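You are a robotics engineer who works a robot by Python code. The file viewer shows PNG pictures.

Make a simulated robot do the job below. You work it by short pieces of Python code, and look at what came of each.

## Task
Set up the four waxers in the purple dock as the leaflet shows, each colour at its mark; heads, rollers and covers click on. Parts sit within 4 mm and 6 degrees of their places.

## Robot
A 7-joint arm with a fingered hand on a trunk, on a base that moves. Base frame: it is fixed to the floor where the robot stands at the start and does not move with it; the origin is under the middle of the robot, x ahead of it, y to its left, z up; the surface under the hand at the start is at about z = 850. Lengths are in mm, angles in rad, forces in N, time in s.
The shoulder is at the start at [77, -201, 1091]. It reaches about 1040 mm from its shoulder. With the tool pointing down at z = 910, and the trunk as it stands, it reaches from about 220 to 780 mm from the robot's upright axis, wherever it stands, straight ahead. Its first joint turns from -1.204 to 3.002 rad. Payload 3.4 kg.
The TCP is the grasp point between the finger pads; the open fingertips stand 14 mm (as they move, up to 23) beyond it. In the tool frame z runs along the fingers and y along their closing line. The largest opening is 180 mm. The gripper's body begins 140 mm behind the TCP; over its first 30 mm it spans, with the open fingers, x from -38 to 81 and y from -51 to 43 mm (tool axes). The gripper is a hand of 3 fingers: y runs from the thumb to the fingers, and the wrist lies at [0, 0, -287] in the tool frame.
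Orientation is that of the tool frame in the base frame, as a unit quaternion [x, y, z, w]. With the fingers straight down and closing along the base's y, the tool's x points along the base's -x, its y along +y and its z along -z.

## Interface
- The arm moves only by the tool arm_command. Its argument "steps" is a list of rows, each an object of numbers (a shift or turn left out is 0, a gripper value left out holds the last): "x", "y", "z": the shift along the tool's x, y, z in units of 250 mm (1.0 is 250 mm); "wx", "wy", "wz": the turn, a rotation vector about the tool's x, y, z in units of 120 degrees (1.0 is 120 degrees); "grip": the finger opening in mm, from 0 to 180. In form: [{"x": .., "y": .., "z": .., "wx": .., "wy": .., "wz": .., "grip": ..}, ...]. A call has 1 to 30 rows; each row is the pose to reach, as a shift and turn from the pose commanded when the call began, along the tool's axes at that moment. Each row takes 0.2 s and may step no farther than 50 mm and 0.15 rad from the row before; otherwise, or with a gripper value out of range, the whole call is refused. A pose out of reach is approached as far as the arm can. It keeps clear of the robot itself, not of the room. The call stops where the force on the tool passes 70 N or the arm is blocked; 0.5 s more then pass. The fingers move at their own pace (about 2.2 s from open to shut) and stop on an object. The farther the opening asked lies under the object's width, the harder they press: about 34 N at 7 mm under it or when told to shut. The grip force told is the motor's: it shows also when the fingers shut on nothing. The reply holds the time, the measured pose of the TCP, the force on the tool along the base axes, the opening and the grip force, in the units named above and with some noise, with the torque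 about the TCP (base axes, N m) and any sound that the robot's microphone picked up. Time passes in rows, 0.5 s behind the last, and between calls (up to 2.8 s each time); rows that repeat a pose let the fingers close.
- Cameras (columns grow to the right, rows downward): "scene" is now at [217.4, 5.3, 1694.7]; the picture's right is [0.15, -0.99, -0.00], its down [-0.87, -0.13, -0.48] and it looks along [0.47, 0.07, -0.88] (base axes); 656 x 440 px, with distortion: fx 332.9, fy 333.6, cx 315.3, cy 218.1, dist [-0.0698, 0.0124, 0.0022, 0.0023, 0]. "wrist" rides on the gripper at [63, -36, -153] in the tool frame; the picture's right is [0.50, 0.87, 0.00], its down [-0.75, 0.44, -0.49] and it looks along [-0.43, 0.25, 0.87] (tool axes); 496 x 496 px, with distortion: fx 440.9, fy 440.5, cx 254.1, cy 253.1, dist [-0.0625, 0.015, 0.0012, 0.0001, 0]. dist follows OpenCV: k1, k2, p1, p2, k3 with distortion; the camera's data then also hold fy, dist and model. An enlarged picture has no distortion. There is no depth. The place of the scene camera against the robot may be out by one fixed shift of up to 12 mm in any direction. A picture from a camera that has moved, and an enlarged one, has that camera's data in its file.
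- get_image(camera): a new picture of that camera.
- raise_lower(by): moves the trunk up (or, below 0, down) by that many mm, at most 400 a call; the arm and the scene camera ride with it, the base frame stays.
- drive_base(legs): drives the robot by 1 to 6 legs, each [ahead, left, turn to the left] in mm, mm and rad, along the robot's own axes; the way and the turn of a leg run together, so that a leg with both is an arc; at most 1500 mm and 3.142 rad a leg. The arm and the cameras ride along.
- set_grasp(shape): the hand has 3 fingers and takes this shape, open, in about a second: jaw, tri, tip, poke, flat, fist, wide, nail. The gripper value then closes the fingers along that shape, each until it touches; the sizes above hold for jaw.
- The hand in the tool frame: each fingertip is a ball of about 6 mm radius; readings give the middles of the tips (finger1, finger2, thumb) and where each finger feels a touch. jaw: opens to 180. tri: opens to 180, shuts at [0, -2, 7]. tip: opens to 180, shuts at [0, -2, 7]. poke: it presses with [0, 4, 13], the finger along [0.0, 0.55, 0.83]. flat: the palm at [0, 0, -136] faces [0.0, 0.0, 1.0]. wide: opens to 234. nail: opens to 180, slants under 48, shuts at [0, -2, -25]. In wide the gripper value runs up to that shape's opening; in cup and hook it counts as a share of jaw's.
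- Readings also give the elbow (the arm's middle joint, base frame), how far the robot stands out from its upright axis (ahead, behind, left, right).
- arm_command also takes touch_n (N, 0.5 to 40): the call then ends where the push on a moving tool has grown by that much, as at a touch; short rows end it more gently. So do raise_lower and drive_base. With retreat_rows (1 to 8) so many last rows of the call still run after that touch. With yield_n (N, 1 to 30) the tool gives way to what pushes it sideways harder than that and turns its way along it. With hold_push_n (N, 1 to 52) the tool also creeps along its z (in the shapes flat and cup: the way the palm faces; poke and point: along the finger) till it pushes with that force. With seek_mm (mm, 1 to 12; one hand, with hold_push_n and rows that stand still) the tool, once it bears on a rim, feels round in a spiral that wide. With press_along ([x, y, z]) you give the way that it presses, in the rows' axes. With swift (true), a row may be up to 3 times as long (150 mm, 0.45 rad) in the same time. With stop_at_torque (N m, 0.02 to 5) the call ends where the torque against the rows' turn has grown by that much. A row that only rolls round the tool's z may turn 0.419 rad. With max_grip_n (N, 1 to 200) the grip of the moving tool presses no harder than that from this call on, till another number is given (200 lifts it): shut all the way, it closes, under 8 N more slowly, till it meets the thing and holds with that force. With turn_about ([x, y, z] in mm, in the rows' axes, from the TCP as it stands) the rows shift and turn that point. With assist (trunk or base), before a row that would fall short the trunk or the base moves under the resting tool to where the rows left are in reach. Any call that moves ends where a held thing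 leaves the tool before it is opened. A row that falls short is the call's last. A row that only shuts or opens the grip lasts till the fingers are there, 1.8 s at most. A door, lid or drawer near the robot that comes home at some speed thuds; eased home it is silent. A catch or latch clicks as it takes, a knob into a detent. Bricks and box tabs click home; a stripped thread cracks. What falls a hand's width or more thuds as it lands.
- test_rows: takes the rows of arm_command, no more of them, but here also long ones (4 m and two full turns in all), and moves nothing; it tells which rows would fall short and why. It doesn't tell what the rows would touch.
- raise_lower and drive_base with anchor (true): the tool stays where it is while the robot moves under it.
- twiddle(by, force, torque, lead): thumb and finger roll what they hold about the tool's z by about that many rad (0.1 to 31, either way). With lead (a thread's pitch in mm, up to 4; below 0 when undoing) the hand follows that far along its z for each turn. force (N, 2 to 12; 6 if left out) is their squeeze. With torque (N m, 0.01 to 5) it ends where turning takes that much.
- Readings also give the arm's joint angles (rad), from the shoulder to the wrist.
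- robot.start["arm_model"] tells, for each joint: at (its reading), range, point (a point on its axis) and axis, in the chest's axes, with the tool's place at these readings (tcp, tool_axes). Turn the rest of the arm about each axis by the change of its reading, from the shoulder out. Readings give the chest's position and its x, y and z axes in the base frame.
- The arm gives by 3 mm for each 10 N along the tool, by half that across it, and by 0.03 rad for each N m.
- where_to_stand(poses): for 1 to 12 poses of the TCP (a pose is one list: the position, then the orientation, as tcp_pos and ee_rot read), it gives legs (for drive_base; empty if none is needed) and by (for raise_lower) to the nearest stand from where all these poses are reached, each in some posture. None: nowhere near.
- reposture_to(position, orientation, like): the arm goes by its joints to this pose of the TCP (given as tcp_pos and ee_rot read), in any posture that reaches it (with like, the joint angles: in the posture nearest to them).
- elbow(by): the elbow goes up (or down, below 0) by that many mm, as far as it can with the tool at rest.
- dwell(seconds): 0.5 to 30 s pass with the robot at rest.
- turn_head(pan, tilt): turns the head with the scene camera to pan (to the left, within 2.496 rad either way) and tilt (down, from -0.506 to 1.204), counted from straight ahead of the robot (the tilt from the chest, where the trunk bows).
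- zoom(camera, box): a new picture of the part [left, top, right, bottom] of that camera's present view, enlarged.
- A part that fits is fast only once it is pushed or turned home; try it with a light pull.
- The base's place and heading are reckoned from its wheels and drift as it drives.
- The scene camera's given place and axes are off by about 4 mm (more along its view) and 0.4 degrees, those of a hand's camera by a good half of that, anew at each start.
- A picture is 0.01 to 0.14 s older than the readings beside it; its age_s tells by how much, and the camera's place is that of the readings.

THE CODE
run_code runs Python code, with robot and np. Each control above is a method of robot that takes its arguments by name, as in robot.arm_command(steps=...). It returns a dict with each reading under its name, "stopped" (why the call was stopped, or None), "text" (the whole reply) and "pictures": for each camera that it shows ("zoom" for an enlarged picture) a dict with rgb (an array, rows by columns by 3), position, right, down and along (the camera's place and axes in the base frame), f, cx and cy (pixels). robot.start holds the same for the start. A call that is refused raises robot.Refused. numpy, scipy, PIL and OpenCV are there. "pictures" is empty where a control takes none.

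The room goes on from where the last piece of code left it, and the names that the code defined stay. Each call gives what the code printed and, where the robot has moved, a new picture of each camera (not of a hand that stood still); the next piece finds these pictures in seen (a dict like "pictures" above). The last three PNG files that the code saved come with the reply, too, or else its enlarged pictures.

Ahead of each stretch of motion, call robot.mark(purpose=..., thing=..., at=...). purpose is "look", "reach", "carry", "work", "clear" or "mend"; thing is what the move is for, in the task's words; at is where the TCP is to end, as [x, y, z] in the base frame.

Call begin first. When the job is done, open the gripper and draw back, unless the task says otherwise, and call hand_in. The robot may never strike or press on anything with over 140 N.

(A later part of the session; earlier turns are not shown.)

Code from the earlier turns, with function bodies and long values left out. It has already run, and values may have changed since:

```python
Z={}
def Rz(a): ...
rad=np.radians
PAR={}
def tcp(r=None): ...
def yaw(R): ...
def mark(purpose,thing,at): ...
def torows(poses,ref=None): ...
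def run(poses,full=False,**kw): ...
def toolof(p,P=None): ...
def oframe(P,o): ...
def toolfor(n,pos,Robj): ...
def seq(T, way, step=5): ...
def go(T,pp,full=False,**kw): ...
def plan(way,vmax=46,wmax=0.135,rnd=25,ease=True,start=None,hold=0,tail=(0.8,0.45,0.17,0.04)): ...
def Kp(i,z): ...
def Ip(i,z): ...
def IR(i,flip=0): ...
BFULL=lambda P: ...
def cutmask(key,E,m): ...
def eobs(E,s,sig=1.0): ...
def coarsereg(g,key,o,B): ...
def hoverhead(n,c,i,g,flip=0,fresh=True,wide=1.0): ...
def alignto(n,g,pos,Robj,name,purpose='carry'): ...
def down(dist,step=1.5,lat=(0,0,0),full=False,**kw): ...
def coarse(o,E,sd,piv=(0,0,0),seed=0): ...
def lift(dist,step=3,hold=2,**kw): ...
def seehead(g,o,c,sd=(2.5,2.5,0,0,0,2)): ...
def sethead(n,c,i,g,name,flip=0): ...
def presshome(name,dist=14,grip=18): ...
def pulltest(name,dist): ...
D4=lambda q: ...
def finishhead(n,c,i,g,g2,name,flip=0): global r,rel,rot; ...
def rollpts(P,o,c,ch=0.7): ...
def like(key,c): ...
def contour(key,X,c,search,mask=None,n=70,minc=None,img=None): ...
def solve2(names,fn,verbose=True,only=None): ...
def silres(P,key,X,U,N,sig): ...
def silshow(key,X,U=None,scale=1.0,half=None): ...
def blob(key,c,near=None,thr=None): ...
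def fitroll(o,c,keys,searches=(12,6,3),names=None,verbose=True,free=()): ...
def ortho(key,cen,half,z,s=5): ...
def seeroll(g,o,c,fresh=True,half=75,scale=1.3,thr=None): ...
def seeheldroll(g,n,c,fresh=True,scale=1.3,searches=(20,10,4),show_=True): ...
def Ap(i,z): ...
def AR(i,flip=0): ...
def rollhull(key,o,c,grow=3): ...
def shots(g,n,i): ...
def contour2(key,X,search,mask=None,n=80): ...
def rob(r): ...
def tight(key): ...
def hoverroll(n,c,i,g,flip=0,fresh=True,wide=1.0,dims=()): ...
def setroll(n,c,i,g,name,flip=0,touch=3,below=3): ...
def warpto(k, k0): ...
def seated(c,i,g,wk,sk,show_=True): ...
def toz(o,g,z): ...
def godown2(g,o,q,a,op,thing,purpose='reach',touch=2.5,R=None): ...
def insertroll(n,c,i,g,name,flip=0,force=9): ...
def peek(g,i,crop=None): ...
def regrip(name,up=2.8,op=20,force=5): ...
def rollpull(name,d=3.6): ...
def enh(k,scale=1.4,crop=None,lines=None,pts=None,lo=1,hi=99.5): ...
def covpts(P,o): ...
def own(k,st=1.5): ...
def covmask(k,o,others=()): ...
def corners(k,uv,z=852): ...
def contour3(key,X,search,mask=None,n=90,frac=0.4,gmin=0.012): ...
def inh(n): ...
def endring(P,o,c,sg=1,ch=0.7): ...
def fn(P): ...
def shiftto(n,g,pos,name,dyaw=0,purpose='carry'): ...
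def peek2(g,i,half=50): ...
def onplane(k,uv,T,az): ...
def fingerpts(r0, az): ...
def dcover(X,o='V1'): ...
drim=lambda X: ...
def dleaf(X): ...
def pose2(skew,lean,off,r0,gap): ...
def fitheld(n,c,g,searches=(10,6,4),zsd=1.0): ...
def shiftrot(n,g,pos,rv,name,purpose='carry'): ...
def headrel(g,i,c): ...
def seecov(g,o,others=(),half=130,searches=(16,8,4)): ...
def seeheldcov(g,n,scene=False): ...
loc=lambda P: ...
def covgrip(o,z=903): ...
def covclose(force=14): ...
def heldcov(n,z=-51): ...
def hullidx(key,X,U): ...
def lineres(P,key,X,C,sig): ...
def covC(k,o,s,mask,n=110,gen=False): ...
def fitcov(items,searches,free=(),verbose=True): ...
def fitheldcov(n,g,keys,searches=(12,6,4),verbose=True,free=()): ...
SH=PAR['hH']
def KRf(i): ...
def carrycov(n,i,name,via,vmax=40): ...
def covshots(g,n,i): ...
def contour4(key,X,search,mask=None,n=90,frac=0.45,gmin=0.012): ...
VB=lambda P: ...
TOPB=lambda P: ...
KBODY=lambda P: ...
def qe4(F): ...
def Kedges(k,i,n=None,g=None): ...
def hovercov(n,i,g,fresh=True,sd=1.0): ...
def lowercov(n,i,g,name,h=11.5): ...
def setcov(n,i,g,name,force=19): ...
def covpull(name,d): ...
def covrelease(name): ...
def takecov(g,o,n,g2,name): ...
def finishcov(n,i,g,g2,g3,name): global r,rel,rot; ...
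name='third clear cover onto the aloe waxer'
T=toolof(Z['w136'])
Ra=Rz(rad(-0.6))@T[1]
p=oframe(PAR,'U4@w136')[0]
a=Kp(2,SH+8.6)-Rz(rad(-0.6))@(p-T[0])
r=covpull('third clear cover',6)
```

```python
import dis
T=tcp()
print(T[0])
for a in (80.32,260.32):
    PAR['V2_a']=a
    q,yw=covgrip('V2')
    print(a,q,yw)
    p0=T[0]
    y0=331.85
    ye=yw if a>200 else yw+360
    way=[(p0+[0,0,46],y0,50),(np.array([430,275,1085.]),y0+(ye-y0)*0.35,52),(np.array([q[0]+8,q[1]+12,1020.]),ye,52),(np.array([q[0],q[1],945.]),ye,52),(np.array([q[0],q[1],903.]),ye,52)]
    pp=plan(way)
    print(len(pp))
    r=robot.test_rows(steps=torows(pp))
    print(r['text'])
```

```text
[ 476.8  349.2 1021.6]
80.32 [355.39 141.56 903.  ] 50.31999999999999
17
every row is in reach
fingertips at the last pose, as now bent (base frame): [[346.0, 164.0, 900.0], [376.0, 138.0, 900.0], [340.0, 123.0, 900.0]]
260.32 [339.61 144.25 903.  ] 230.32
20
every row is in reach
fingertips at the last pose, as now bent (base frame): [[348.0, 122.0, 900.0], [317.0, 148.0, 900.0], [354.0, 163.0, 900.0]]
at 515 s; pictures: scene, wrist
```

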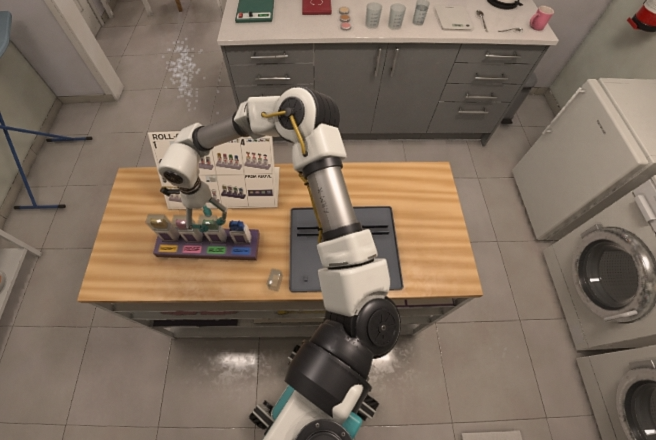

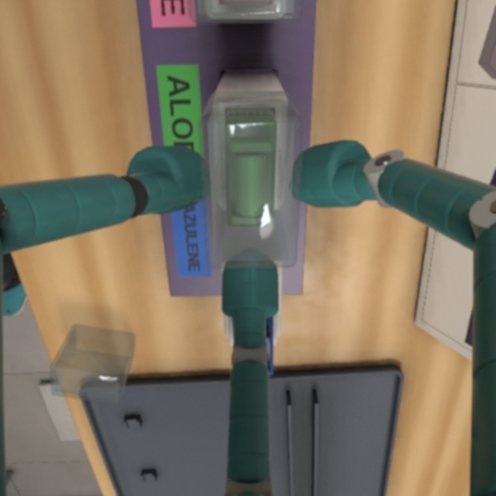

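```python
PAR['V2_a']=80.32
covrelease('the third clear cover')
T=tcp(); p0=T[0]
q,yw=covgrip('V2'); y0=331.85; ye=yw+360
mark('reach','the last clear cover',[q[0],q[1],945])
way=[(p0+[0,0,30],y0,50),(p0+[0,0,50],y0,50),(np.array([430,275,1085.]),y0+(ye-y0)*0.35,52),(np.array([q[0]+8,q[1]+12,1020.]),ye,52),(np.array([q[0],q[1],945.]),ye,52)]
pp=plan(way,rnd=15,vmax=40)
print(len(pp)); 
for p in pp: print(np.round(p[0],1))
r=run(pp)
print(r['text'] if isinstance(r,dict) else r)
```

```text
t 516.2 p [ 475.9  349.  1021.4] yaw 331.85 lean [0.86 0.79] F [0.0, 0.6, 0.1] T [0.0, -0.01, -0.01] grip 49.8 0.1 stop  {'mean force': [0.22, 0.12, 0.32]}
   tips [[25.9, 16.1, 7.1], [-26.6, 15.7, 7.1], [0.0, -30.7, 7.4]] q [-0.95  2.48  0.47  1.5  -0.97  0.99 -1.2 ]
17
[ 475.9  349.  1040.5]
[ 473.4  344.9 1071.5]
[ 461.3  325.4 1075.7]
[ 448.9  305.5 1079.4]
[ 436.6  285.7 1083. ]
[ 425.5  266.9 1080.6]
[ 415.9  249.3 1071.3]
[ 406.3  231.8 1061.9]
[ 396.7  214.2 1052.5]
[ 387.   196.7 1043.1]
[ 377.4  179.1 1033.7]
[ 367.8  161.6 1024.3]
[361.2 150.3 999.7]
[358.  145.5 969.7]
[356.2 142.8 952.9]
[355.5 141.8 946.5]
[355.4 141.6 945. ]
t 520.0 p [355.8 141.4 945.3] yaw 50.48 lean [-0.19 -0.18] F [-0.7, 0.2, -0.7] T [-0.01, -0.01, -0.04] grip 51.4 0.1 stop  
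   tips [[28.4, 15.5, 7.4], [-28.5, 15.7, 6.2], [0.2, -31.8, 7.2]] q [-0.84  2.11  0.37  2.2  -1.58  0.94 -2.02]
   err [ 0.41 -0.16  0.3 ] [-0.18  0.19  0.16]
time_s: 520.0
tcp_pos: [355.8, 141.4, 945.3]
ee_rot: [0.338, 0.941, -0.002, -0.001]
force: [-0.7, 0.2, -0.7]
ft_torque: [-0.01, -0.01, -0.04]
grip_width: 51.4
gripper_force: 0.1
shape: jaw
fingertips: [[28.4, 15.5, 7.4], [-28.5, 15.7, 6.2], [0.2, -31.8, 7.2]]
joint angles: [-0.836, 2.11, 0.372, 2.199, -1.583, 0.939, -2.018]
elbow: [500.0, -101.5, 1450.1]
joints allow a turn about the tool's z of: [5.061, -0.873]
trunk travel left (down, up): [-438.0, 105.0]
robot x, y, heading: [-49.7, -9.3, 1.053]
stands out: [449.0, 287.0, 262.0, 619.0]
chest position: [-45.2, -10.8, 1332.5]
chest axes: [[0.4958, 0.8684, -0.0083], [-0.8684, 0.4958, 0.0052], [0.0086, 0.0047, 1.0]]
head pan, tilt: [-0.979, 1.07]
at 520 s; pictures: scene, wrist
```

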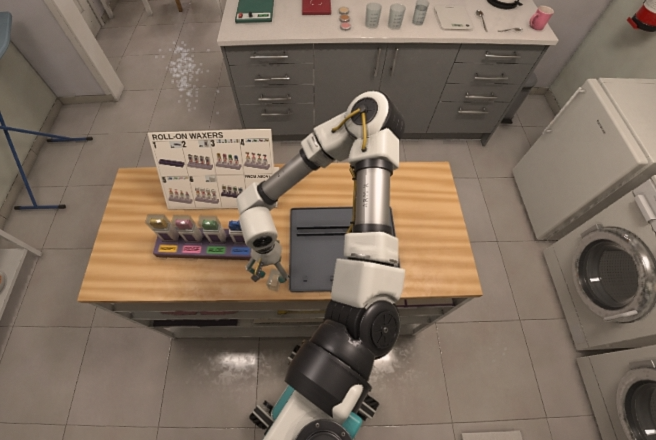

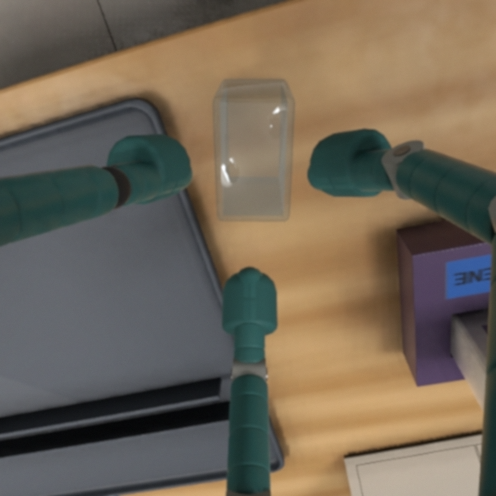

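```python
seecov('w138','V2')
print({k:round(float(v),2) for k,v in PAR.items() if k.startswith('V2')})
print(covgrip('V2'), tcp()[0])
```

```text
cam-derived tcp [354.99 141.01 946.09] yaw 50.44 lean [-0.31 -0.36] minus reading [-0.81 -0.39  0.79]
n 100 rms 0.31 V2_x=344.80(0.06) V2_y=143.39(0.04) V2_a=80.11(0.13)
{'V2_x': 344.8, 'V2_y': 143.39, 'V2_a': 80.11}
(array([352.68, 142.01, 903.  ]), 50.10663472878349) [355.8 141.4 945.3]
at 520 s; pictures: a.png
```

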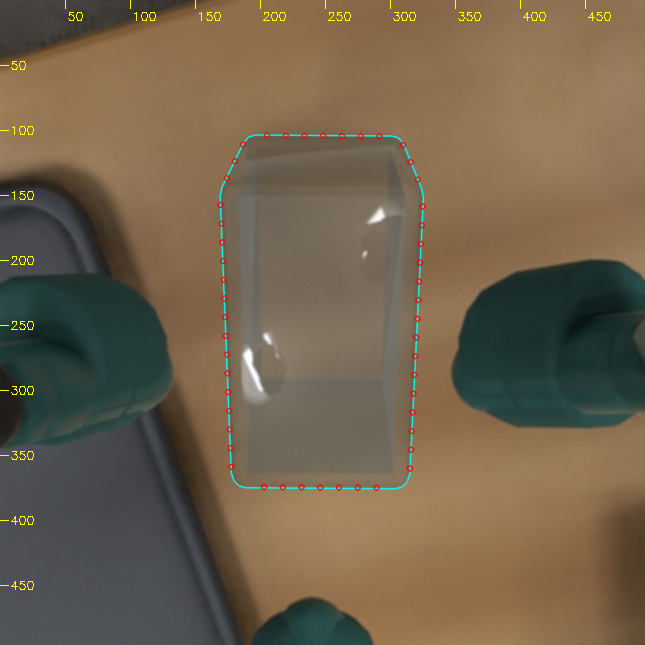

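```python
r=takecov('w138','V2','U5','w139','the last clear cover')
print({k:round(float(v),2) for k,v in PAR.items() if k.startswith('U5')})
```

```text
t 522.9 p [355.5 142.6 902.6] yaw 50.01 lean [0.08 0.22] F [0.7, 0.3, 0.0] T [-0.02, -0.02, 0.0] grip 51.4 0.1 stop  
   tips [[28.4, 15.5, 7.4], [-28.5, 15.7, 6.2], [0.2, -31.8, 7.2]] q [-0.98  2.15  0.4   2.16 -1.69  0.85 -1.93]
   err [1.42 0.3  0.39]
t 524.7 p [355.6 142.6 902.4] yaw 49.87 lean [0.33 0.24] F [0.0, 0.4, 0.0] T [0.0, -0.02, -0.02] grip 39.0 13.5 stop  {'mean force': [0.01, 0.12, -0.1], 'touch': [[19.0, 10.5, 5.9], [-16.1, 10.4, 6.2], [2.6, -20.6, 5.7]]}
   tips [[20.8, 13.0, 6.2], [-19.4, 11.2, 5.9], [-0.2, -24.0, 5.4]] q [-0.98  2.15  0.4   2.16 -1.69  0.85 -1.93]
cam-derived tcp [355.18 141.76 902.38] yaw 49.96 lean [0.1  0.18] minus reading [-0.42 -0.84 -0.02]
n 144 rms 0.64 U5_x=-5.99(0.11) U5_y=9.22(0.08) U5_z=-50.36(0.20) U5_a=29.61(0.09) U5_rx=-0.89(0.15) U5_ry=0.83(0.14) gSw139_tx=-1.23(0.47) gSw139_ty=0.02(0.29) gSw139_tz=-0.94(1.62)
along, across, z [ 10.98   0.58 -50.36] turn -0.3946280817866388 pitch -0.8912036510933131 0.8253089045392414
{'U5_x': -5.99, 'U5_y': 9.22, 'U5_z': -50.36, 'U5_a': 29.61, 'U5_rx': -0.89, 'U5_ry': 0.83}
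at 525 s; pictures: scene, wrist, a.png
```

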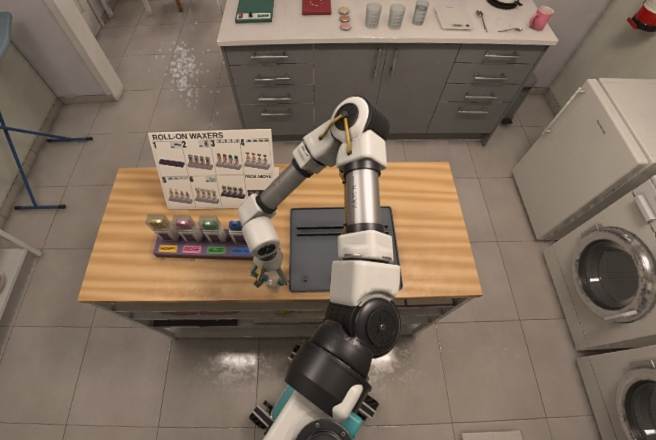

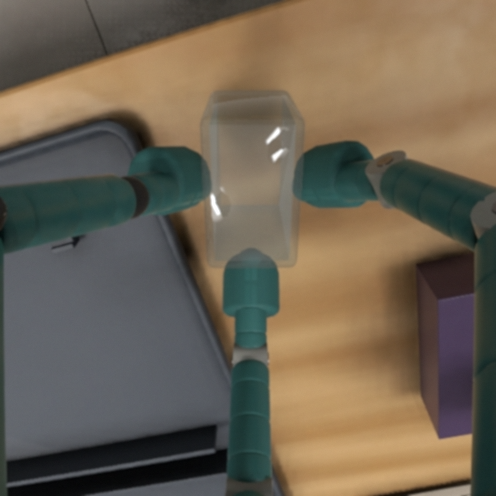

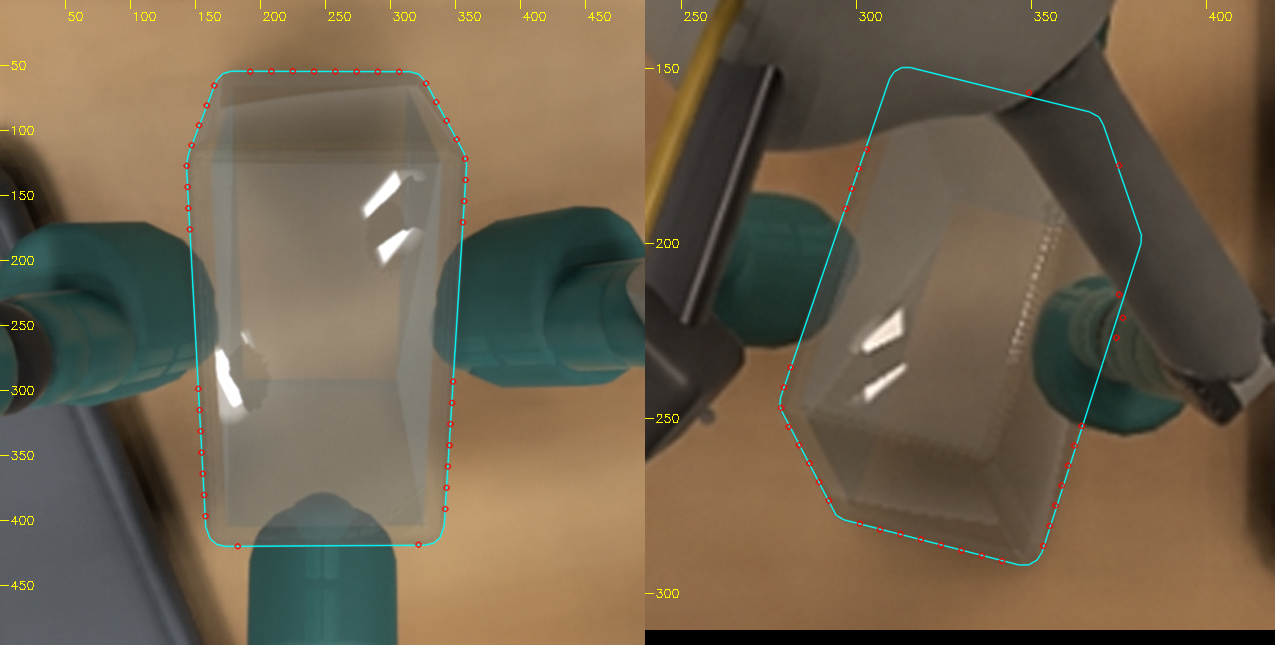

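```python
import io,contextlib
def compact(f):
    out=[]
    for ins in dis.get_instructions(f):
        if ins.opname in ('RESUME','PRECALL','CACHE','PUSH_NULL'): continue
        out.append(ins.opname.replace('LOAD_','L').replace('STORE_','S')[:10]+':'+str(ins.argrepr)[:30])
    print(' '.join(out))
compact(carrycov)
print()
compact(finishcov)
print()
compact(lowercov)
print()
compact(setcov)
```

```text
LGLOBAL:toolfor + NULL LFAST:n LGLOBAL:Kp + NULL LFAST:i LGLOBAL:SH LCONST:60 BINARY_OP:+ CALL: LGLOBAL:KRf + NULL LFAST:i CALL: CALL: UNPACK_SEQ: SFAST_SFAS:a, Ra LFAST:a LGLOBAL:np LATTR:array + NULL|self BUILD_LIST: LCONST:(2.0, -2.3, -0.5) LIST_EXTEN: CALL: BINARY_OP:- SFAST:a LGLOBAL:print + NULL LFAST:a LGLOBAL:yaw + NULL LFAST:Ra CALL: CALL: POP_TOP: LGLOBAL:tcp + NULL CALL: UNPACK_SEQ: SFAST_SFAS:p0, R0 LGLOBAL:mark + NULL LCONST:'carry' LFAST_LFAS:name, a BUILD_LIST: LCONST:(0, 0, 60) LIST_EXTEN: BINARY_OP:- CALL: POP_TOP: LGLOBAL:seq + NULL LFAST_LFAS:p0, R0 BUILD_TUPL: LFAST:p0 BUILD_LIST: LCONST:(0, 0, 5) LIST_EXTEN: BINARY_OP:+ LCONST:None LCONST:5 BUILD_TUPL: BUILD_LIST: CALL: SFAST_LFAS:pp, pp LGLOBAL:plan + NULL LFAST_LFAS:via, a BUILD_LIST: LCONST:(0, -30, 14) LIST_EXTEN: BINARY_OP:+ LFAST:Ra BUILD_TUPL: LFAST_LFAS:a, Ra BUILD_TUPL: BUILD_LIST: BINARY_OP:+ LCONST:40 LFAST_LFAS:vmax, pp LCONST:-1 BINARY_SUB: LCONST:0 BINARY_SUB: LFAST:R0 BUILD_TUPL: LCONST:('rnd', 'vmax', 'start') CALL_KW: BINARY_OP:+= SFAST:pp LGLOBAL:print + NULL LGLOBAL:len + NULL LFAST:pp CALL: CALL: POP_TOP: LGLOBAL:run + NULL LFAST:pp CALL: RETURN_VAL:

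LGLOBAL:lowercov + NULL LFAST_LFAS:n, i LFAST_LFAS:g, name CALL: SGLOBAL:r LGLOBAL:r LCONST:'stopped' BINARY_SUB: TO_BOOL: POP_JUMP_I:to L1 RETURN_CON:None LGLOBAL:hovercov + NULL LFAST_LFAS:n, i LFAST:g2 CALL: UNPACK_SEQ: SGLOBAL:rel SGLOBAL:rot LGLOBAL:np LATTR:abs + NULL|self LGLOBAL:rel LCONST:None LCONST:2 BINARY_SLI: CALL: LATTR:max + NULL|self CALL: LCONST:1.6 COMPARE_OP:bool(<) POP_JUMP_I:to L3 LGLOBAL:np LATTR:abs + NULL|self LGLOBAL:rot CALL: LATTR:max + NULL|self CALL: LCONST:1.5 COMPARE_OP:bool(<) POP_JUMP_I:to L2 LGLOBAL:tcp + NULL CALL: LCONST:0 BINARY_SUB: LCONST:2 BINARY_SUB: SFAST:z0 LGLOBAL:setcov + NULL LFAST_LFAS:n, i LFAST_LFAS:g2, name CALL: SGLOBAL:r LGLOBAL:hovercov + NULL LFAST_LFAS:n, i LFAST:g3 CALL: UNPACK_SEQ: SGLOBAL:rel SGLOBAL:rot RETURN_CON:None RETURN_CON:None RETURN_CON:None

LGLOBAL:toolof + NULL LGLOBAL:Z LFAST:g BINARY_SUB: CALL: SFAST:T LGLOBAL:toolfor + NULL LFAST:n LGLOBAL:Kp + NULL LFAST:i LGLOBAL:SH LFAST:h BINARY_OP:+ CALL: LGLOBAL:KRf + NULL LFAST:i CALL: CALL: UNPACK_SEQ: SFAST_SFAS:a, Ra LGLOBAL:oframe + NULL LGLOBAL:PAR LFAST:n LCONST:'@' BINARY_OP:+ LFAST:g BINARY_OP:+ CALL: LCONST:0 BINARY_SUB: LGLOBAL:Kp + NULL LFAST:i LGLOBAL:SH CALL: BINARY_OP:- LCONST:2 BINARY_SUB: SFAST:h0 LGLOBAL:mark + NULL LCONST:'carry' LFAST_LFAS:name, a LCONST:0 LCONST:0 LFAST:h BUILD_LIST: BINARY_OP:- CALL: POP_TOP: LGLOBAL:seq + NULL LFAST_LFAS:T, a LCONST:0 LCONST:0 LFAST_LFAS:h0, h BINARY_OP:- LCONST:10 BINARY_OP:- BUILD_LIST: BINARY_OP:+ LFAST:Ra LCONST:4 BUILD_TUPL: LFAST:a BUILD_LIST: LCONST:(0, 0, 5) LIST_EXTEN: BINARY_OP:+ LFAST:Ra LCONST:5 BUILD_TUPL: LFAST_LFAS:a, Ra LCONST:2.5 BUILD_TUPL: BUILD_LIST: CALL: SFAST:pp LGLOBAL:go + NULL LFAST_LFAS:T, pp LFAST:pp LCONST:-1 BINARY_SUB: BUILD_LIST: BINARY_OP:+ LCONST:4 LCONST:('touch_n',)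 CALL_KW: RETURN_VAL:

LGLOBAL:toolof + NULL LGLOBAL:Z LFAST:g BINARY_SUB: CALL: SFAST:T LGLOBAL:oframe + NULL LGLOBAL:PAR LFAST:n LCONST:'@' BINARY_OP:+ LFAST:g BINARY_OP:+ CALL: LCONST:0 BINARY_SUB: SFAST_LFAS:p, p LGLOBAL:Kp + NULL LFAST:i LGLOBAL:SH CALL: BINARY_OP:- LCONST:2 BINARY_SUB: SFAST:h LGLOBAL:Kp + NULL LFAST:i LGLOBAL:SH LFAST:h BINARY_OP:+ CALL: LFAST:p BINARY_OP:- SFAST:d LGLOBAL:mark + NULL LCONST:'carry' LFAST_LFAS:name, T LCONST:0 BINARY_SUB: LFAST:d BINARY_OP:+ LCONST:0 LCONST:0 LFAST:h BUILD_LIST: BINARY_OP:- CALL: POP_TOP: LGLOBAL:go + NULL LFAST:T LGLOBAL:seq + NULL LFAST_LFAS:T, T LCONST:0 BINARY_SUB: LFAST:d BINARY_OP:+ BUILD_LIST: LCONST:(0, 0, 1) LIST_EXTEN: BINARY_OP:- LCONST:None LCONST:1 BUILD_TUPL: LFAST:T LCONST:0 BINARY_SUB: LFAST:d BINARY_OP:+ LCONST:0 LCONST:0 LFAST:h LCONST:5 BINARY_OP:- BUILD_LIST: BINARY_OP:- LCONST:None LCONST:1.7 BUILD_TUPL: BUILD_LIST: CALL: LCONST:3 LCONST:('touch_n',) CALL_KW: SFAST:r LFAST:r LCONST:'stopped' BINARY_SUB: TO_BOOL: POP_JUMP_I:to L1 LFAST:r RETURN_VAL: LGLOBAL:mark + NULL LCONST:'work' LCONST:'click the ' LFAST:name BINARY_OP:+ LGLOBAL:tcp + NULL CALL: LCONST:0 BINARY_SUB: BUILD_LIST: LCONST:(0, 0, 5) LIST_EXTEN: BINARY_OP:- CALL: POP_TOP: LGLOBAL:down + NULL LCONST:15 LCONST:1.4 LFAST:force LCONST:('step', 'touch_n') CALL_KW: RETURN_VAL:
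at 525 s; pictures: none, as the robot has not moved
```

```python
via=[(np.array([357,144,965.]),49.9),(np.array([400,172,1068.]),18.)]
a,Ra=toolfor('U5',Kp(3,SH+60),KRf(3))
a=a-np.array([2.0,-2.3,-0.5])
pp=plan(via+[(a+[0,-30,14],Ra),(a,Ra)],rnd=40,vmax=40)
for p in pp: print(np.round(p[0],1), round(yaw(p[1]),1))
t=robot.test_rows(steps=torows(pp))
print(t['text'])
if 'every row is in reach' in t['text']:
    r=carrycov('U5',3,'the last clear cover',via)
    print(r['text'])
```

```text
[356.  143.  921.4] 49.9
[358.2 144.7 957.3] 48.8
[365.6 149.6 985.1] 43.5
[ 375.4  156.  1009. ] 36.3
[ 385.3  162.4 1032.7] 28.9
[ 395.3  169.1 1055.5] 21.6
[ 406.9  177.4 1069.2] 14.2
[ 419.8  187.5 1074.1] 6.9
[ 432.9  197.7 1078.2] 359.5
[ 446.   207.9 1082.2] 352.2
[ 459.2  218.1 1086.3] 344.8
[ 471.8  229.1 1089.6] 337.7
[ 478.4  244.5 1086.9] 334.0
[ 479.7  257.6 1081.6] 333.3
[ 479.9  263.  1079.3] 333.2
[ 480.   264.3 1078.7] 333.1
every row is in reach
fingertips at the last pose, as now bent (base frame): [[500.0, 278.0, 1074.0], [480.0, 243.0, 1073.0], [457.0, 276.0, 1073.0]]
[ 479.98  264.31 1078.72] 333.1373659409284
17
t 528.7 p [ 478.6  264.1 1079.2] yaw 333.33 lean [1.23 0.62] F [-0.1, 0.0, -0.8] T [0.01, -0.01, -0.01] grip 39.1 14.0 stop  {'touch': [[19.3, 9.3, 6.0], [-15.0, 8.9, 6.7], [1.9, -21.0, 6.0]]}
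   tips [[21.6, 11.8, 6.1], [-18.3, 9.3, 6.1], [-0.2, -24.0, 5.4]] q [-0.71  2.28  0.42  1.72 -1.1   1.12 -1.18]
   err [-1.38 -0.21  0.48] [ 0.2  -0.09  0.2 ]
time_s: 528.7
tcp_pos: [478.6, 264.1, 1079.2]
ee_rot: [0.851, 0.525, 0.012, 0.001]
force: [-0.1, 0.0, -0.8]
ft_torque: [0.01, -0.01, -0.01]
grip_width: 39.1
gripper_force: 14.0
shape: jaw
fingertips: [[21.6, 11.8, 6.1], [-18.3, 9.3, 6.1], [-0.2, -24.0, 5.4]]
touch: [[19.3, 9.3, 6.0], [-15.0, 8.9, 6.7], [1.9, -21.0, 6.0]]
joint angles: [-0.707, 2.276, 0.424, 1.723, -1.101, 1.117, -1.18]
elbow: [473.1, -67.7, 1509.0]
joints allow a turn about the tool's z of: [4.363, -1.745]
trunk travel left (down, up): [-438.0, 105.0]
robot x, y, heading: [-49.6, -9.2, 1.053]
stands out: [584.0, 287.0, 262.0, 578.0]
chest position: [-44.5, -10.2, 1331.6]
chest axes: [[0.4957, 0.8685, -0.0088], [-0.8685, 0.4957, 0.0051], [0.0088, 0.0051, 0.9999]]
head pan, tilt: [-0.979, 1.07]
at 529 s; pictures: scene, wrist
```

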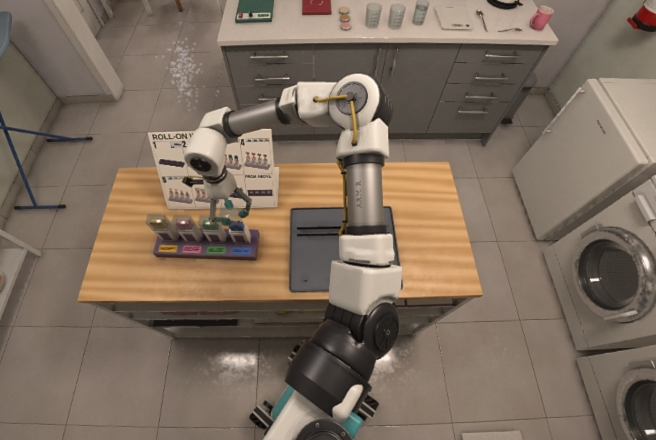

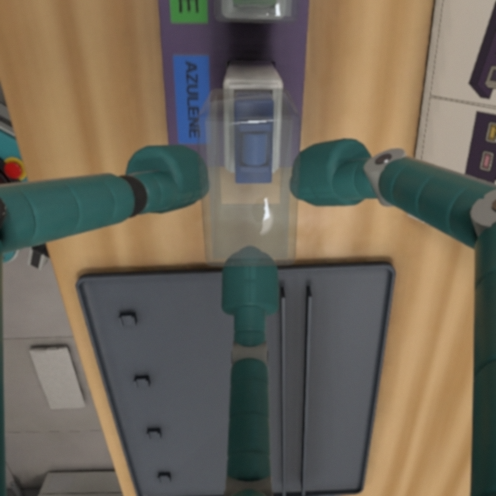

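```python
rel,rot=hovercov('U5',3,'w140',sd=1.5)
print({k:round(float(v),2) for k,v in PAR.items() if k.startswith('U5') and '@' not in k})
```

```text
cam-derived tcp [ 478.3   264.99 1078.03] yaw 333.28 lean [1.   0.61] minus reading [-0.3   0.89 -1.17]
n 56 rms 0.4 bad []
U5_x=-7.00(0.13) U5_y=9.47(0.11) U5_z=-49.52(0.27) U5_a=29.99(0.13) U5_rx=-0.83(0.19) U5_ry=0.79(0.17) K3_x=481.80(0.13) K3_y=273.06(0.17) K3_z=13.51(0.10) K3_a=182.40(0.29)
score 0.97 g [1.83, -2.33, 0.18, -0.01, 0.02, 0.04] 
rel to seat: pos [ 2.76 -1.81 60.85] rot [-0.22 -0.09  0.92]
{'U5_x': -7.0, 'U5_y': 9.47, 'U5_z': -49.52, 'U5_a': 29.99, 'U5_rx': -0.83, 'U5_ry': 0.79}
at 529 s; pictures: a.png
```

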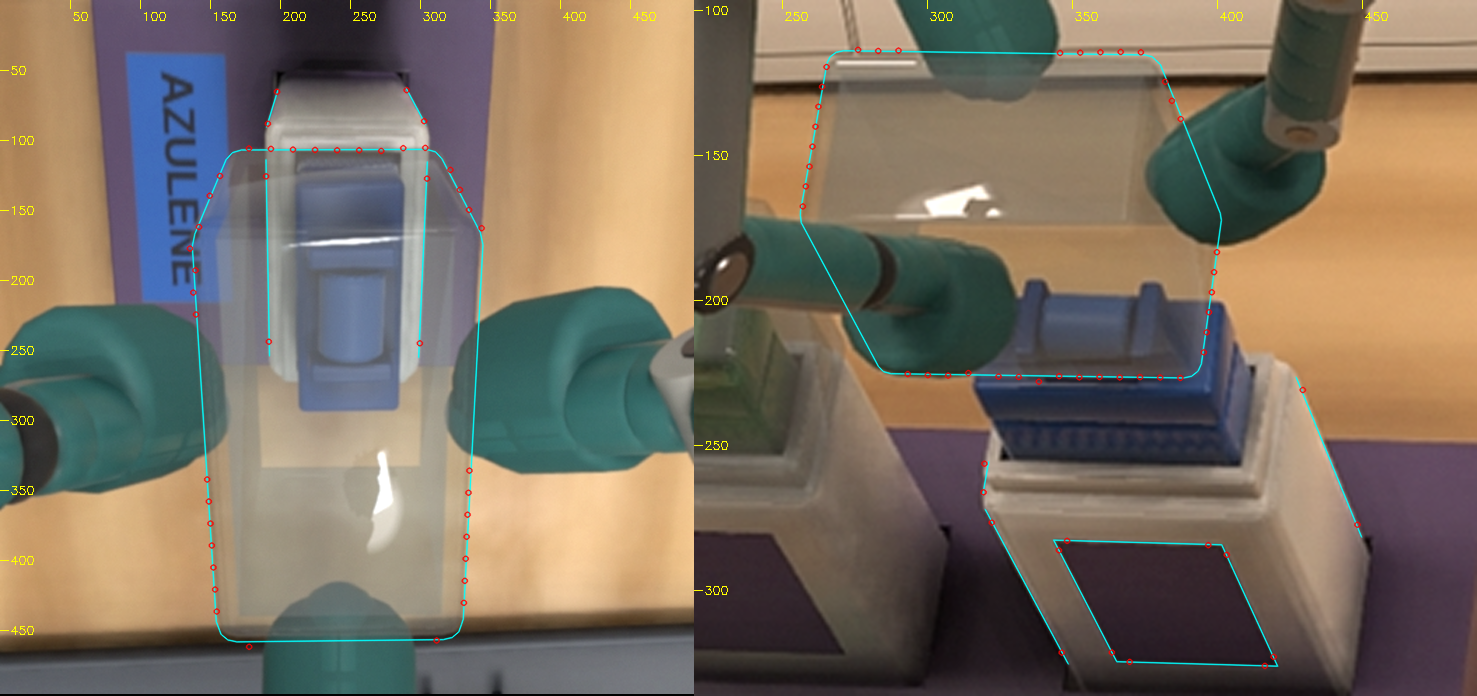

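```python
r=lowercov('U5',3,'w140','the last clear cover')
print(r['stopped'])
if not r['stopped']:
    rel,rot=hovercov('U5',3,'w141')
```

```text
t 531.4 p [ 481.5  263.5 1030.3] yaw 332.42 lean [ 0.89 -0.13] F [0.6, 0.2, -0.6] T [-0.04, -0.02, 0.0] grip 39.4 14.3 stop  {'touch': [[18.8, 9.1, 5.8], [-15.7, 9.0, 6.5], [1.3, -20.3, 6.7]]}
   tips [[21.6, 11.8, 6.1], [-18.3, 9.6, 5.9], [-0.2, -24.0, 5.4]] q [-0.8   2.29  0.41  1.71 -1.13  1.03 -1.16]
   err [0.34 0.92 0.4 ]
None
cam-derived tcp [ 481.59  262.63 1030.74] yaw 332.34 lean [ 0.92 -0.06] minus reading [ 0.09 -0.87  0.44]
n 50 rms 0.31 bad []
U5_x=-7.14(0.13) U5_y=9.61(0.11) U5_z=-50.21(0.22) U5_a=29.99(0.11) U5_rx=-0.89(0.17) U5_ry=0.53(0.16) K3_x=481.55(0.13) K3_y=272.92(0.17) K3_z=13.54(0.10) K3_a=182.38(0.26)
score 0.89 g [1.42, -1.42, -1.34, 0.02, 0.03, 0.01] 
rel to seat: pos [-0.31 -0.12 11.16] rot [ 0.58 -0.01 -0.04]
at 531 s; pictures: scene, wrist, a.png
```

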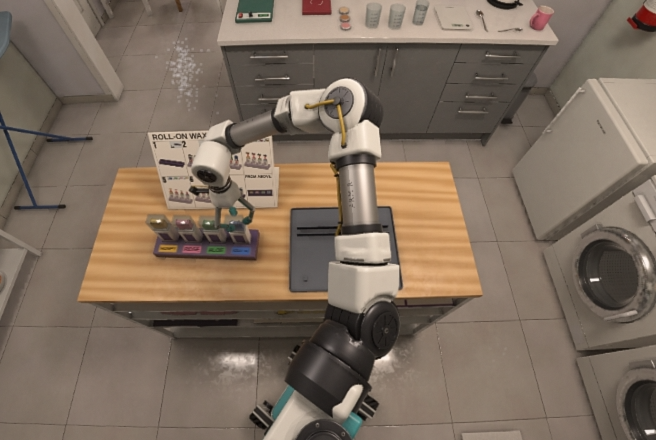

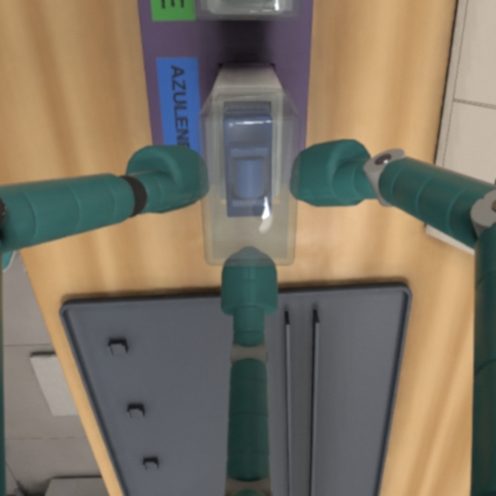

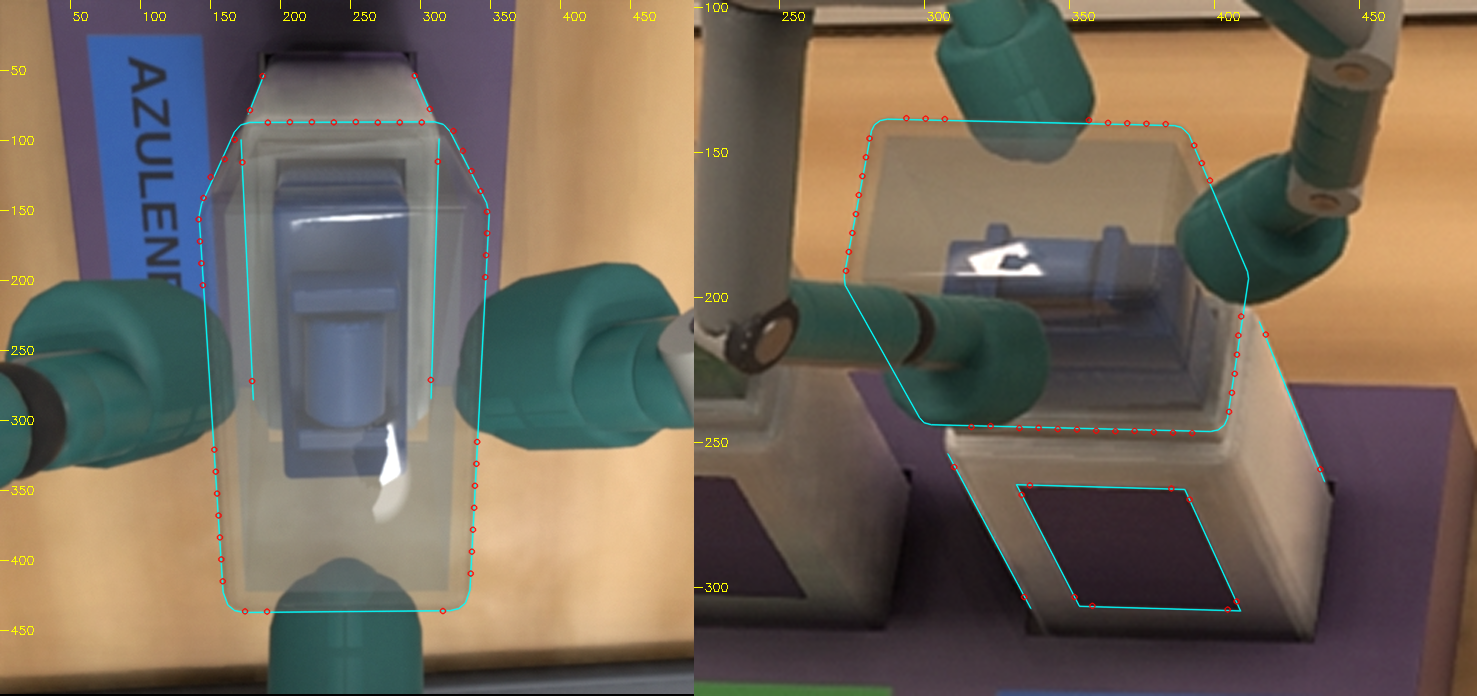

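```python
r=setcov('U5',3,'w141','the last clear cover')
print(r['text'])
rel,rot=hovercov('U5',3,'w142')
```

```text
t 533.0 p [ 482.   263.  1023.8] yaw 332.42 lean [ 0.89 -0.13] F [-1.1, 0.0, -0.7] T [-0.02, -0.04, 0.01] grip 39.5 10.0 stop  {'touch': [[18.3, 9.2, 6.4], [-16.6, 8.4, 6.9], [2.5, -21.8, 5.8]]}
   tips [[21.6, 11.8, 6.1], [-18.5, 10.7, 5.9], [0.5, -25.6, 6.2]] q [-0.81  2.29  0.41  1.71 -1.13  1.02 -1.16]
   err [ 0.8  -0.37 -0.34]
t 535.9 p [ 480.7  263.3 1019.1] yaw 332.36 lean [0.96 0.18] F [0.2, -1.5, 4.4] T [0.02, 0.0, 0.0] grip 40.2 13.4 stop stopped in row 11: the force on the tool changed by as much as was asked; the commanded pose now lies on the r {'touch': [[19.0, 10.0, 5.5], [-14.9, 9.2, 5.9], [1.5, -20.5, 6.3]], 'heard': 'snap'}
   tips [[20.9, 13.0, 5.7], [-17.4, 11.1, 5.7], [-0.5, -22.5, 4.4]] q [-0.82  2.29  0.4   1.71 -1.13  1.   -1.16]
   err [-1.3  0.3 10.3]
time_s: 535.9
tcp_pos: [480.7, 263.3, 1019.1]
ee_rot: [0.856, 0.518, 0.008, 0.003]
force: [0.2, -1.5, 4.4]
ft_torque: [0.02, 0.0, 0.0]
grip_width: 40.2
gripper_force: 13.4
shape: jaw
fingertips: [[20.9, 13.0, 5.7], [-17.4, 11.1, 5.7], [-0.5, -22.5, 4.4]]
touch: [[19.0, 10.0, 5.5], [-14.9, 9.2, 5.9], [1.5, -20.5, 6.3]]
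joint angles: [-0.822, 2.292, 0.403, 1.709, -1.134, 1.002, -1.155]
elbow: [480.2, -44.3, 1491.0]
joints allow a turn about the tool's z of: [4.363, -1.92]
trunk travel left (down, up): [-438.0, 104.0]
robot x, y, heading: [-49.7, -9.4, 1.053]
stands out: [586.0, 287.0, 262.0, 573.0]
chest position: [-45.4, -12.3, 1331.2]
chest axes: [[0.4957, 0.8685, -0.0079], [-0.8685, 0.4957, 0.0047], [0.008, 0.0046, 1.0]]
head pan, tilt: [-0.979, 1.07]
heard: snap
stopped in row 11: the force on the tool changed by as much as was asked; the commanded pose now lies on the row's line, as far along as the tool got
cam-derived tcp [ 481.17  264.45 1019.02] yaw 332.37 lean [0.94 0.43] minus reading [ 0.47  1.15 -0.08]
n 50 rms 0.38 bad []
U5_x=-7.53(0.15) U5_y=9.06(0.11) U5_z=-49.48(0.23) U5_a=29.21(0.11) U5_rx=-1.86(0.18) U5_ry=2.21(0.18) K3_x=481.84(0.13) K3_y=273.61(0.17) K3_z=13.57(0.10) K3_a=182.01(0.28)
score 0.8 g [1.0, -2.77, -0.31, -0.02, -0.0, -0.02] 
rel to seat: pos [1.34 0.06 1.31] rot [ 0.15 -1.88 -0.43]
at 536 s; pictures: scene, wrist, a.png
```

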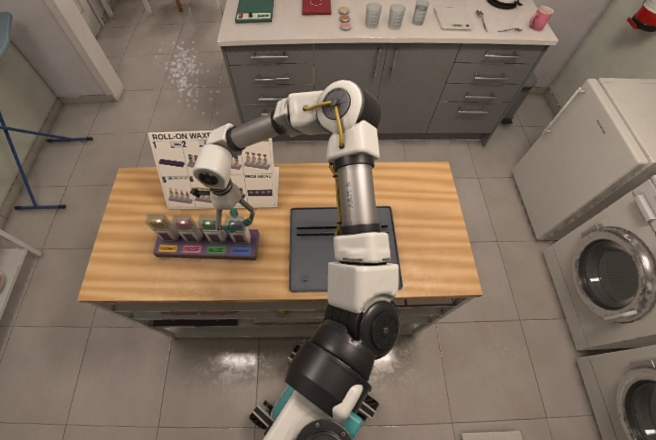

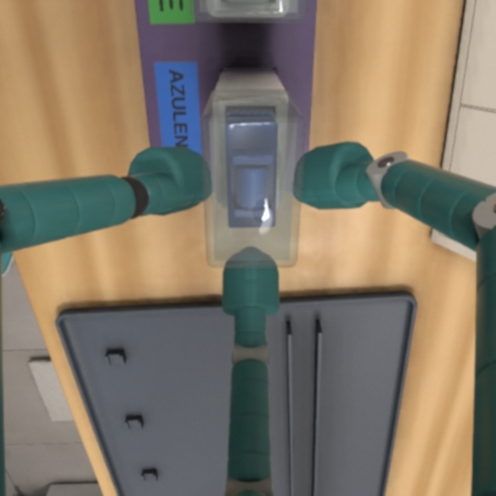

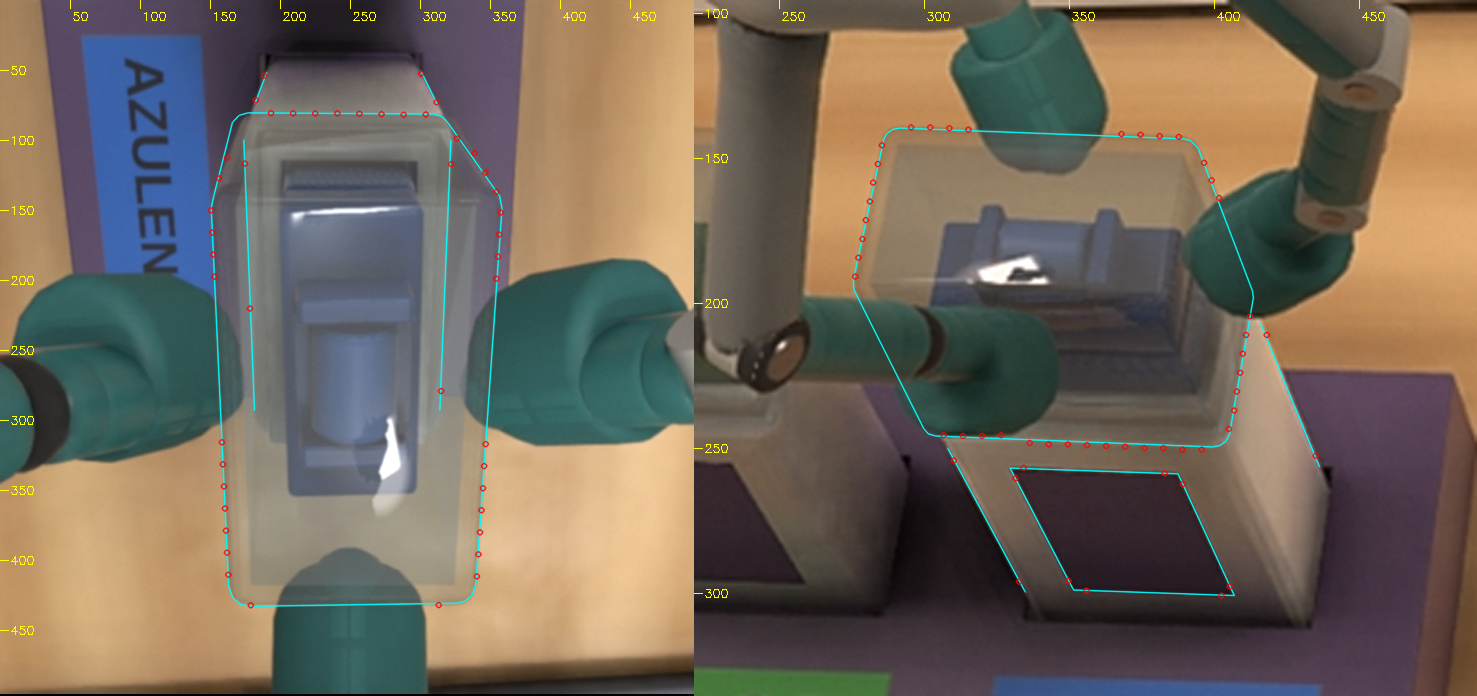

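```python
r=covpull('last clear cover',6)
print(r.get('heard'), r['stopped'])
```

```text
t 537.3 p [ 481.2  263.2 1022.9] yaw 332.36 lean [0.96 0.18] F [1.2, -0.3, -2.3] T [-0.02, 0.01, 0.02] grip 40.1 14.3 stop  {'mean force': [-0.32, -0.2, -2.42], 'touch': [[19.3, 10.2, 5.5], [-15.0, 9.5, 5.8], [1.7, -19.6, 6.1]]}
   tips [[20.9, 13.0, 5.7], [-17.4, 11.1, 5.7], [-0.5, -22.5, 4.4]] q [-0.81  2.29  0.4   1.72 -1.13  1.01 -1.15]
None None
at 537 s; pictures: scene, wrist
```

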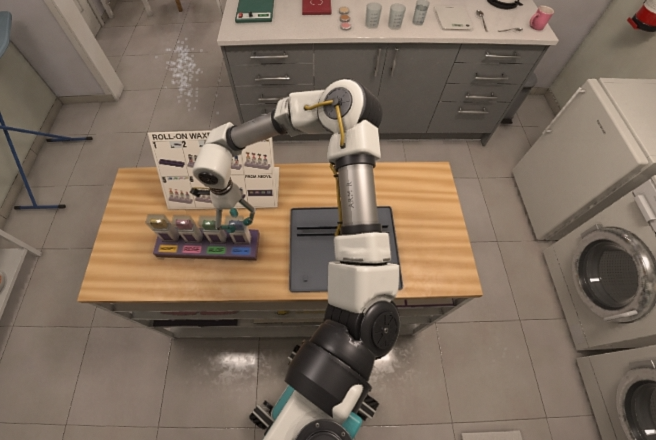

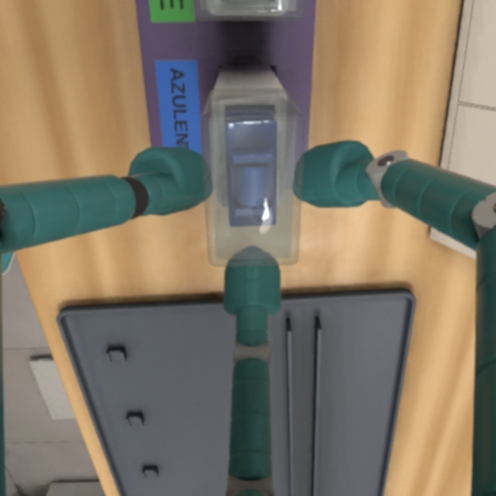

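```python
covrelease('the last clear cover')
p0,R0=tcp()[:2]
end=np.array([470,130,1130.])
mark('clear','the last clear cover',list(end))
way=[(p0+[0,0,35],R0,50),(p0+[0,0,70],R0,54),(end,R0,80)]
pp=plan(way,rnd=15,vmax=40)
for p in pp: print(np.round(p[0],1))
t=robot.test_rows(steps=torows(pp)); print(t['text'])
if 'every row is in reach' in t['text']:
    r=run(pp)
```

```text
t 539.3 p [ 480.9  262.7 1020.6] yaw 332.36 lean [0.96 0.18] F [0.8, -0.1, -0.8] T [0.0, -0.01, 0.01] grip 50.0 0.0 stop  {'mean force': [0.09, -0.21, -0.22]}
   tips [[27.1, 16.2, 6.9], [-25.9, 15.4, 7.3], [-0.1, -30.1, 6.8]] q [-0.81  2.29  0.4   1.71 -1.13  1.   -1.15]
[ 480.9  262.7 1038.1]
[ 480.9  262.7 1073.1]
[ 479.5  245.9 1095.6]
[ 476.8  212.4 1105.5]
[ 474.   178.9 1115.5]
[ 471.8  152.1 1123.4]
[ 470.6  137.  1127.9]
[ 470.1  131.3 1129.6]
[ 470.  130. 1130.]
every row is in reach
fingertips at the last pose, as now bent (base frame): [[496.0, 146.0, 1125.0], [472.0, 100.0, 1125.0], [443.0, 145.0, 1124.0]]
t 541.7 p [ 469.3  130.4 1131.4] yaw 332.36 lean [0.96 0.18] F [-0.2, 0.9, 0.2] T [0.01, 0.02, 0.03] grip 79.1 0.1 stop  
   tips [[40.3, 22.6, 7.7], [-39.9, 23.1, 8.7], [0.2, -46.5, 6.6]] q [-0.15  1.94  0.16  1.99 -1.26  1.41 -1.15]
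   err [-0.7  0.4  1.4] [0. 0. 0.]
at 542 s; pictures: scene, wrist
```

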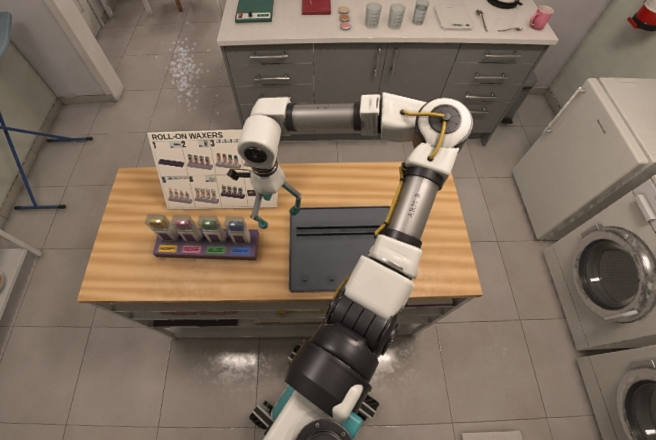

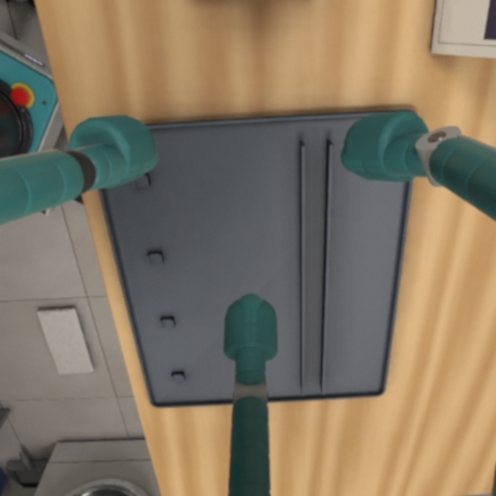

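```python
z1=robot.zoom(camera='scene',box=[140,195,270,275])['pictures']['zoom']
z2=robot.zoom(camera='scene',box=[140,120,290,215])['pictures']['zoom']
za=robot.zoom(camera='scene',box=[143,207,205,262])['pictures']['zoom']
zb=robot.zoom(camera='scene',box=[197,207,259,262])['pictures']['zoom']
from PIL import Image
def up(z,s): 
    im=Image.fromarray(z['rgb']); return im.resize((int(im.width*s),int(im.height*s)),Image.LANCZOS)
up(z1,1.8).save('f1.png'); up(z2,1.8).save('f2.png')
A,B=up(za,1.5),up(zb,1.5)
C=Image.new('RGB',(A.width+B.width,max(A.height,B.height))); C.paste(A,(0,0)); C.paste(B,(A.width,0)); C.save('f3.png')
```

```text
at 542 s; pictures: f1.png, f2.png, f3.png
```

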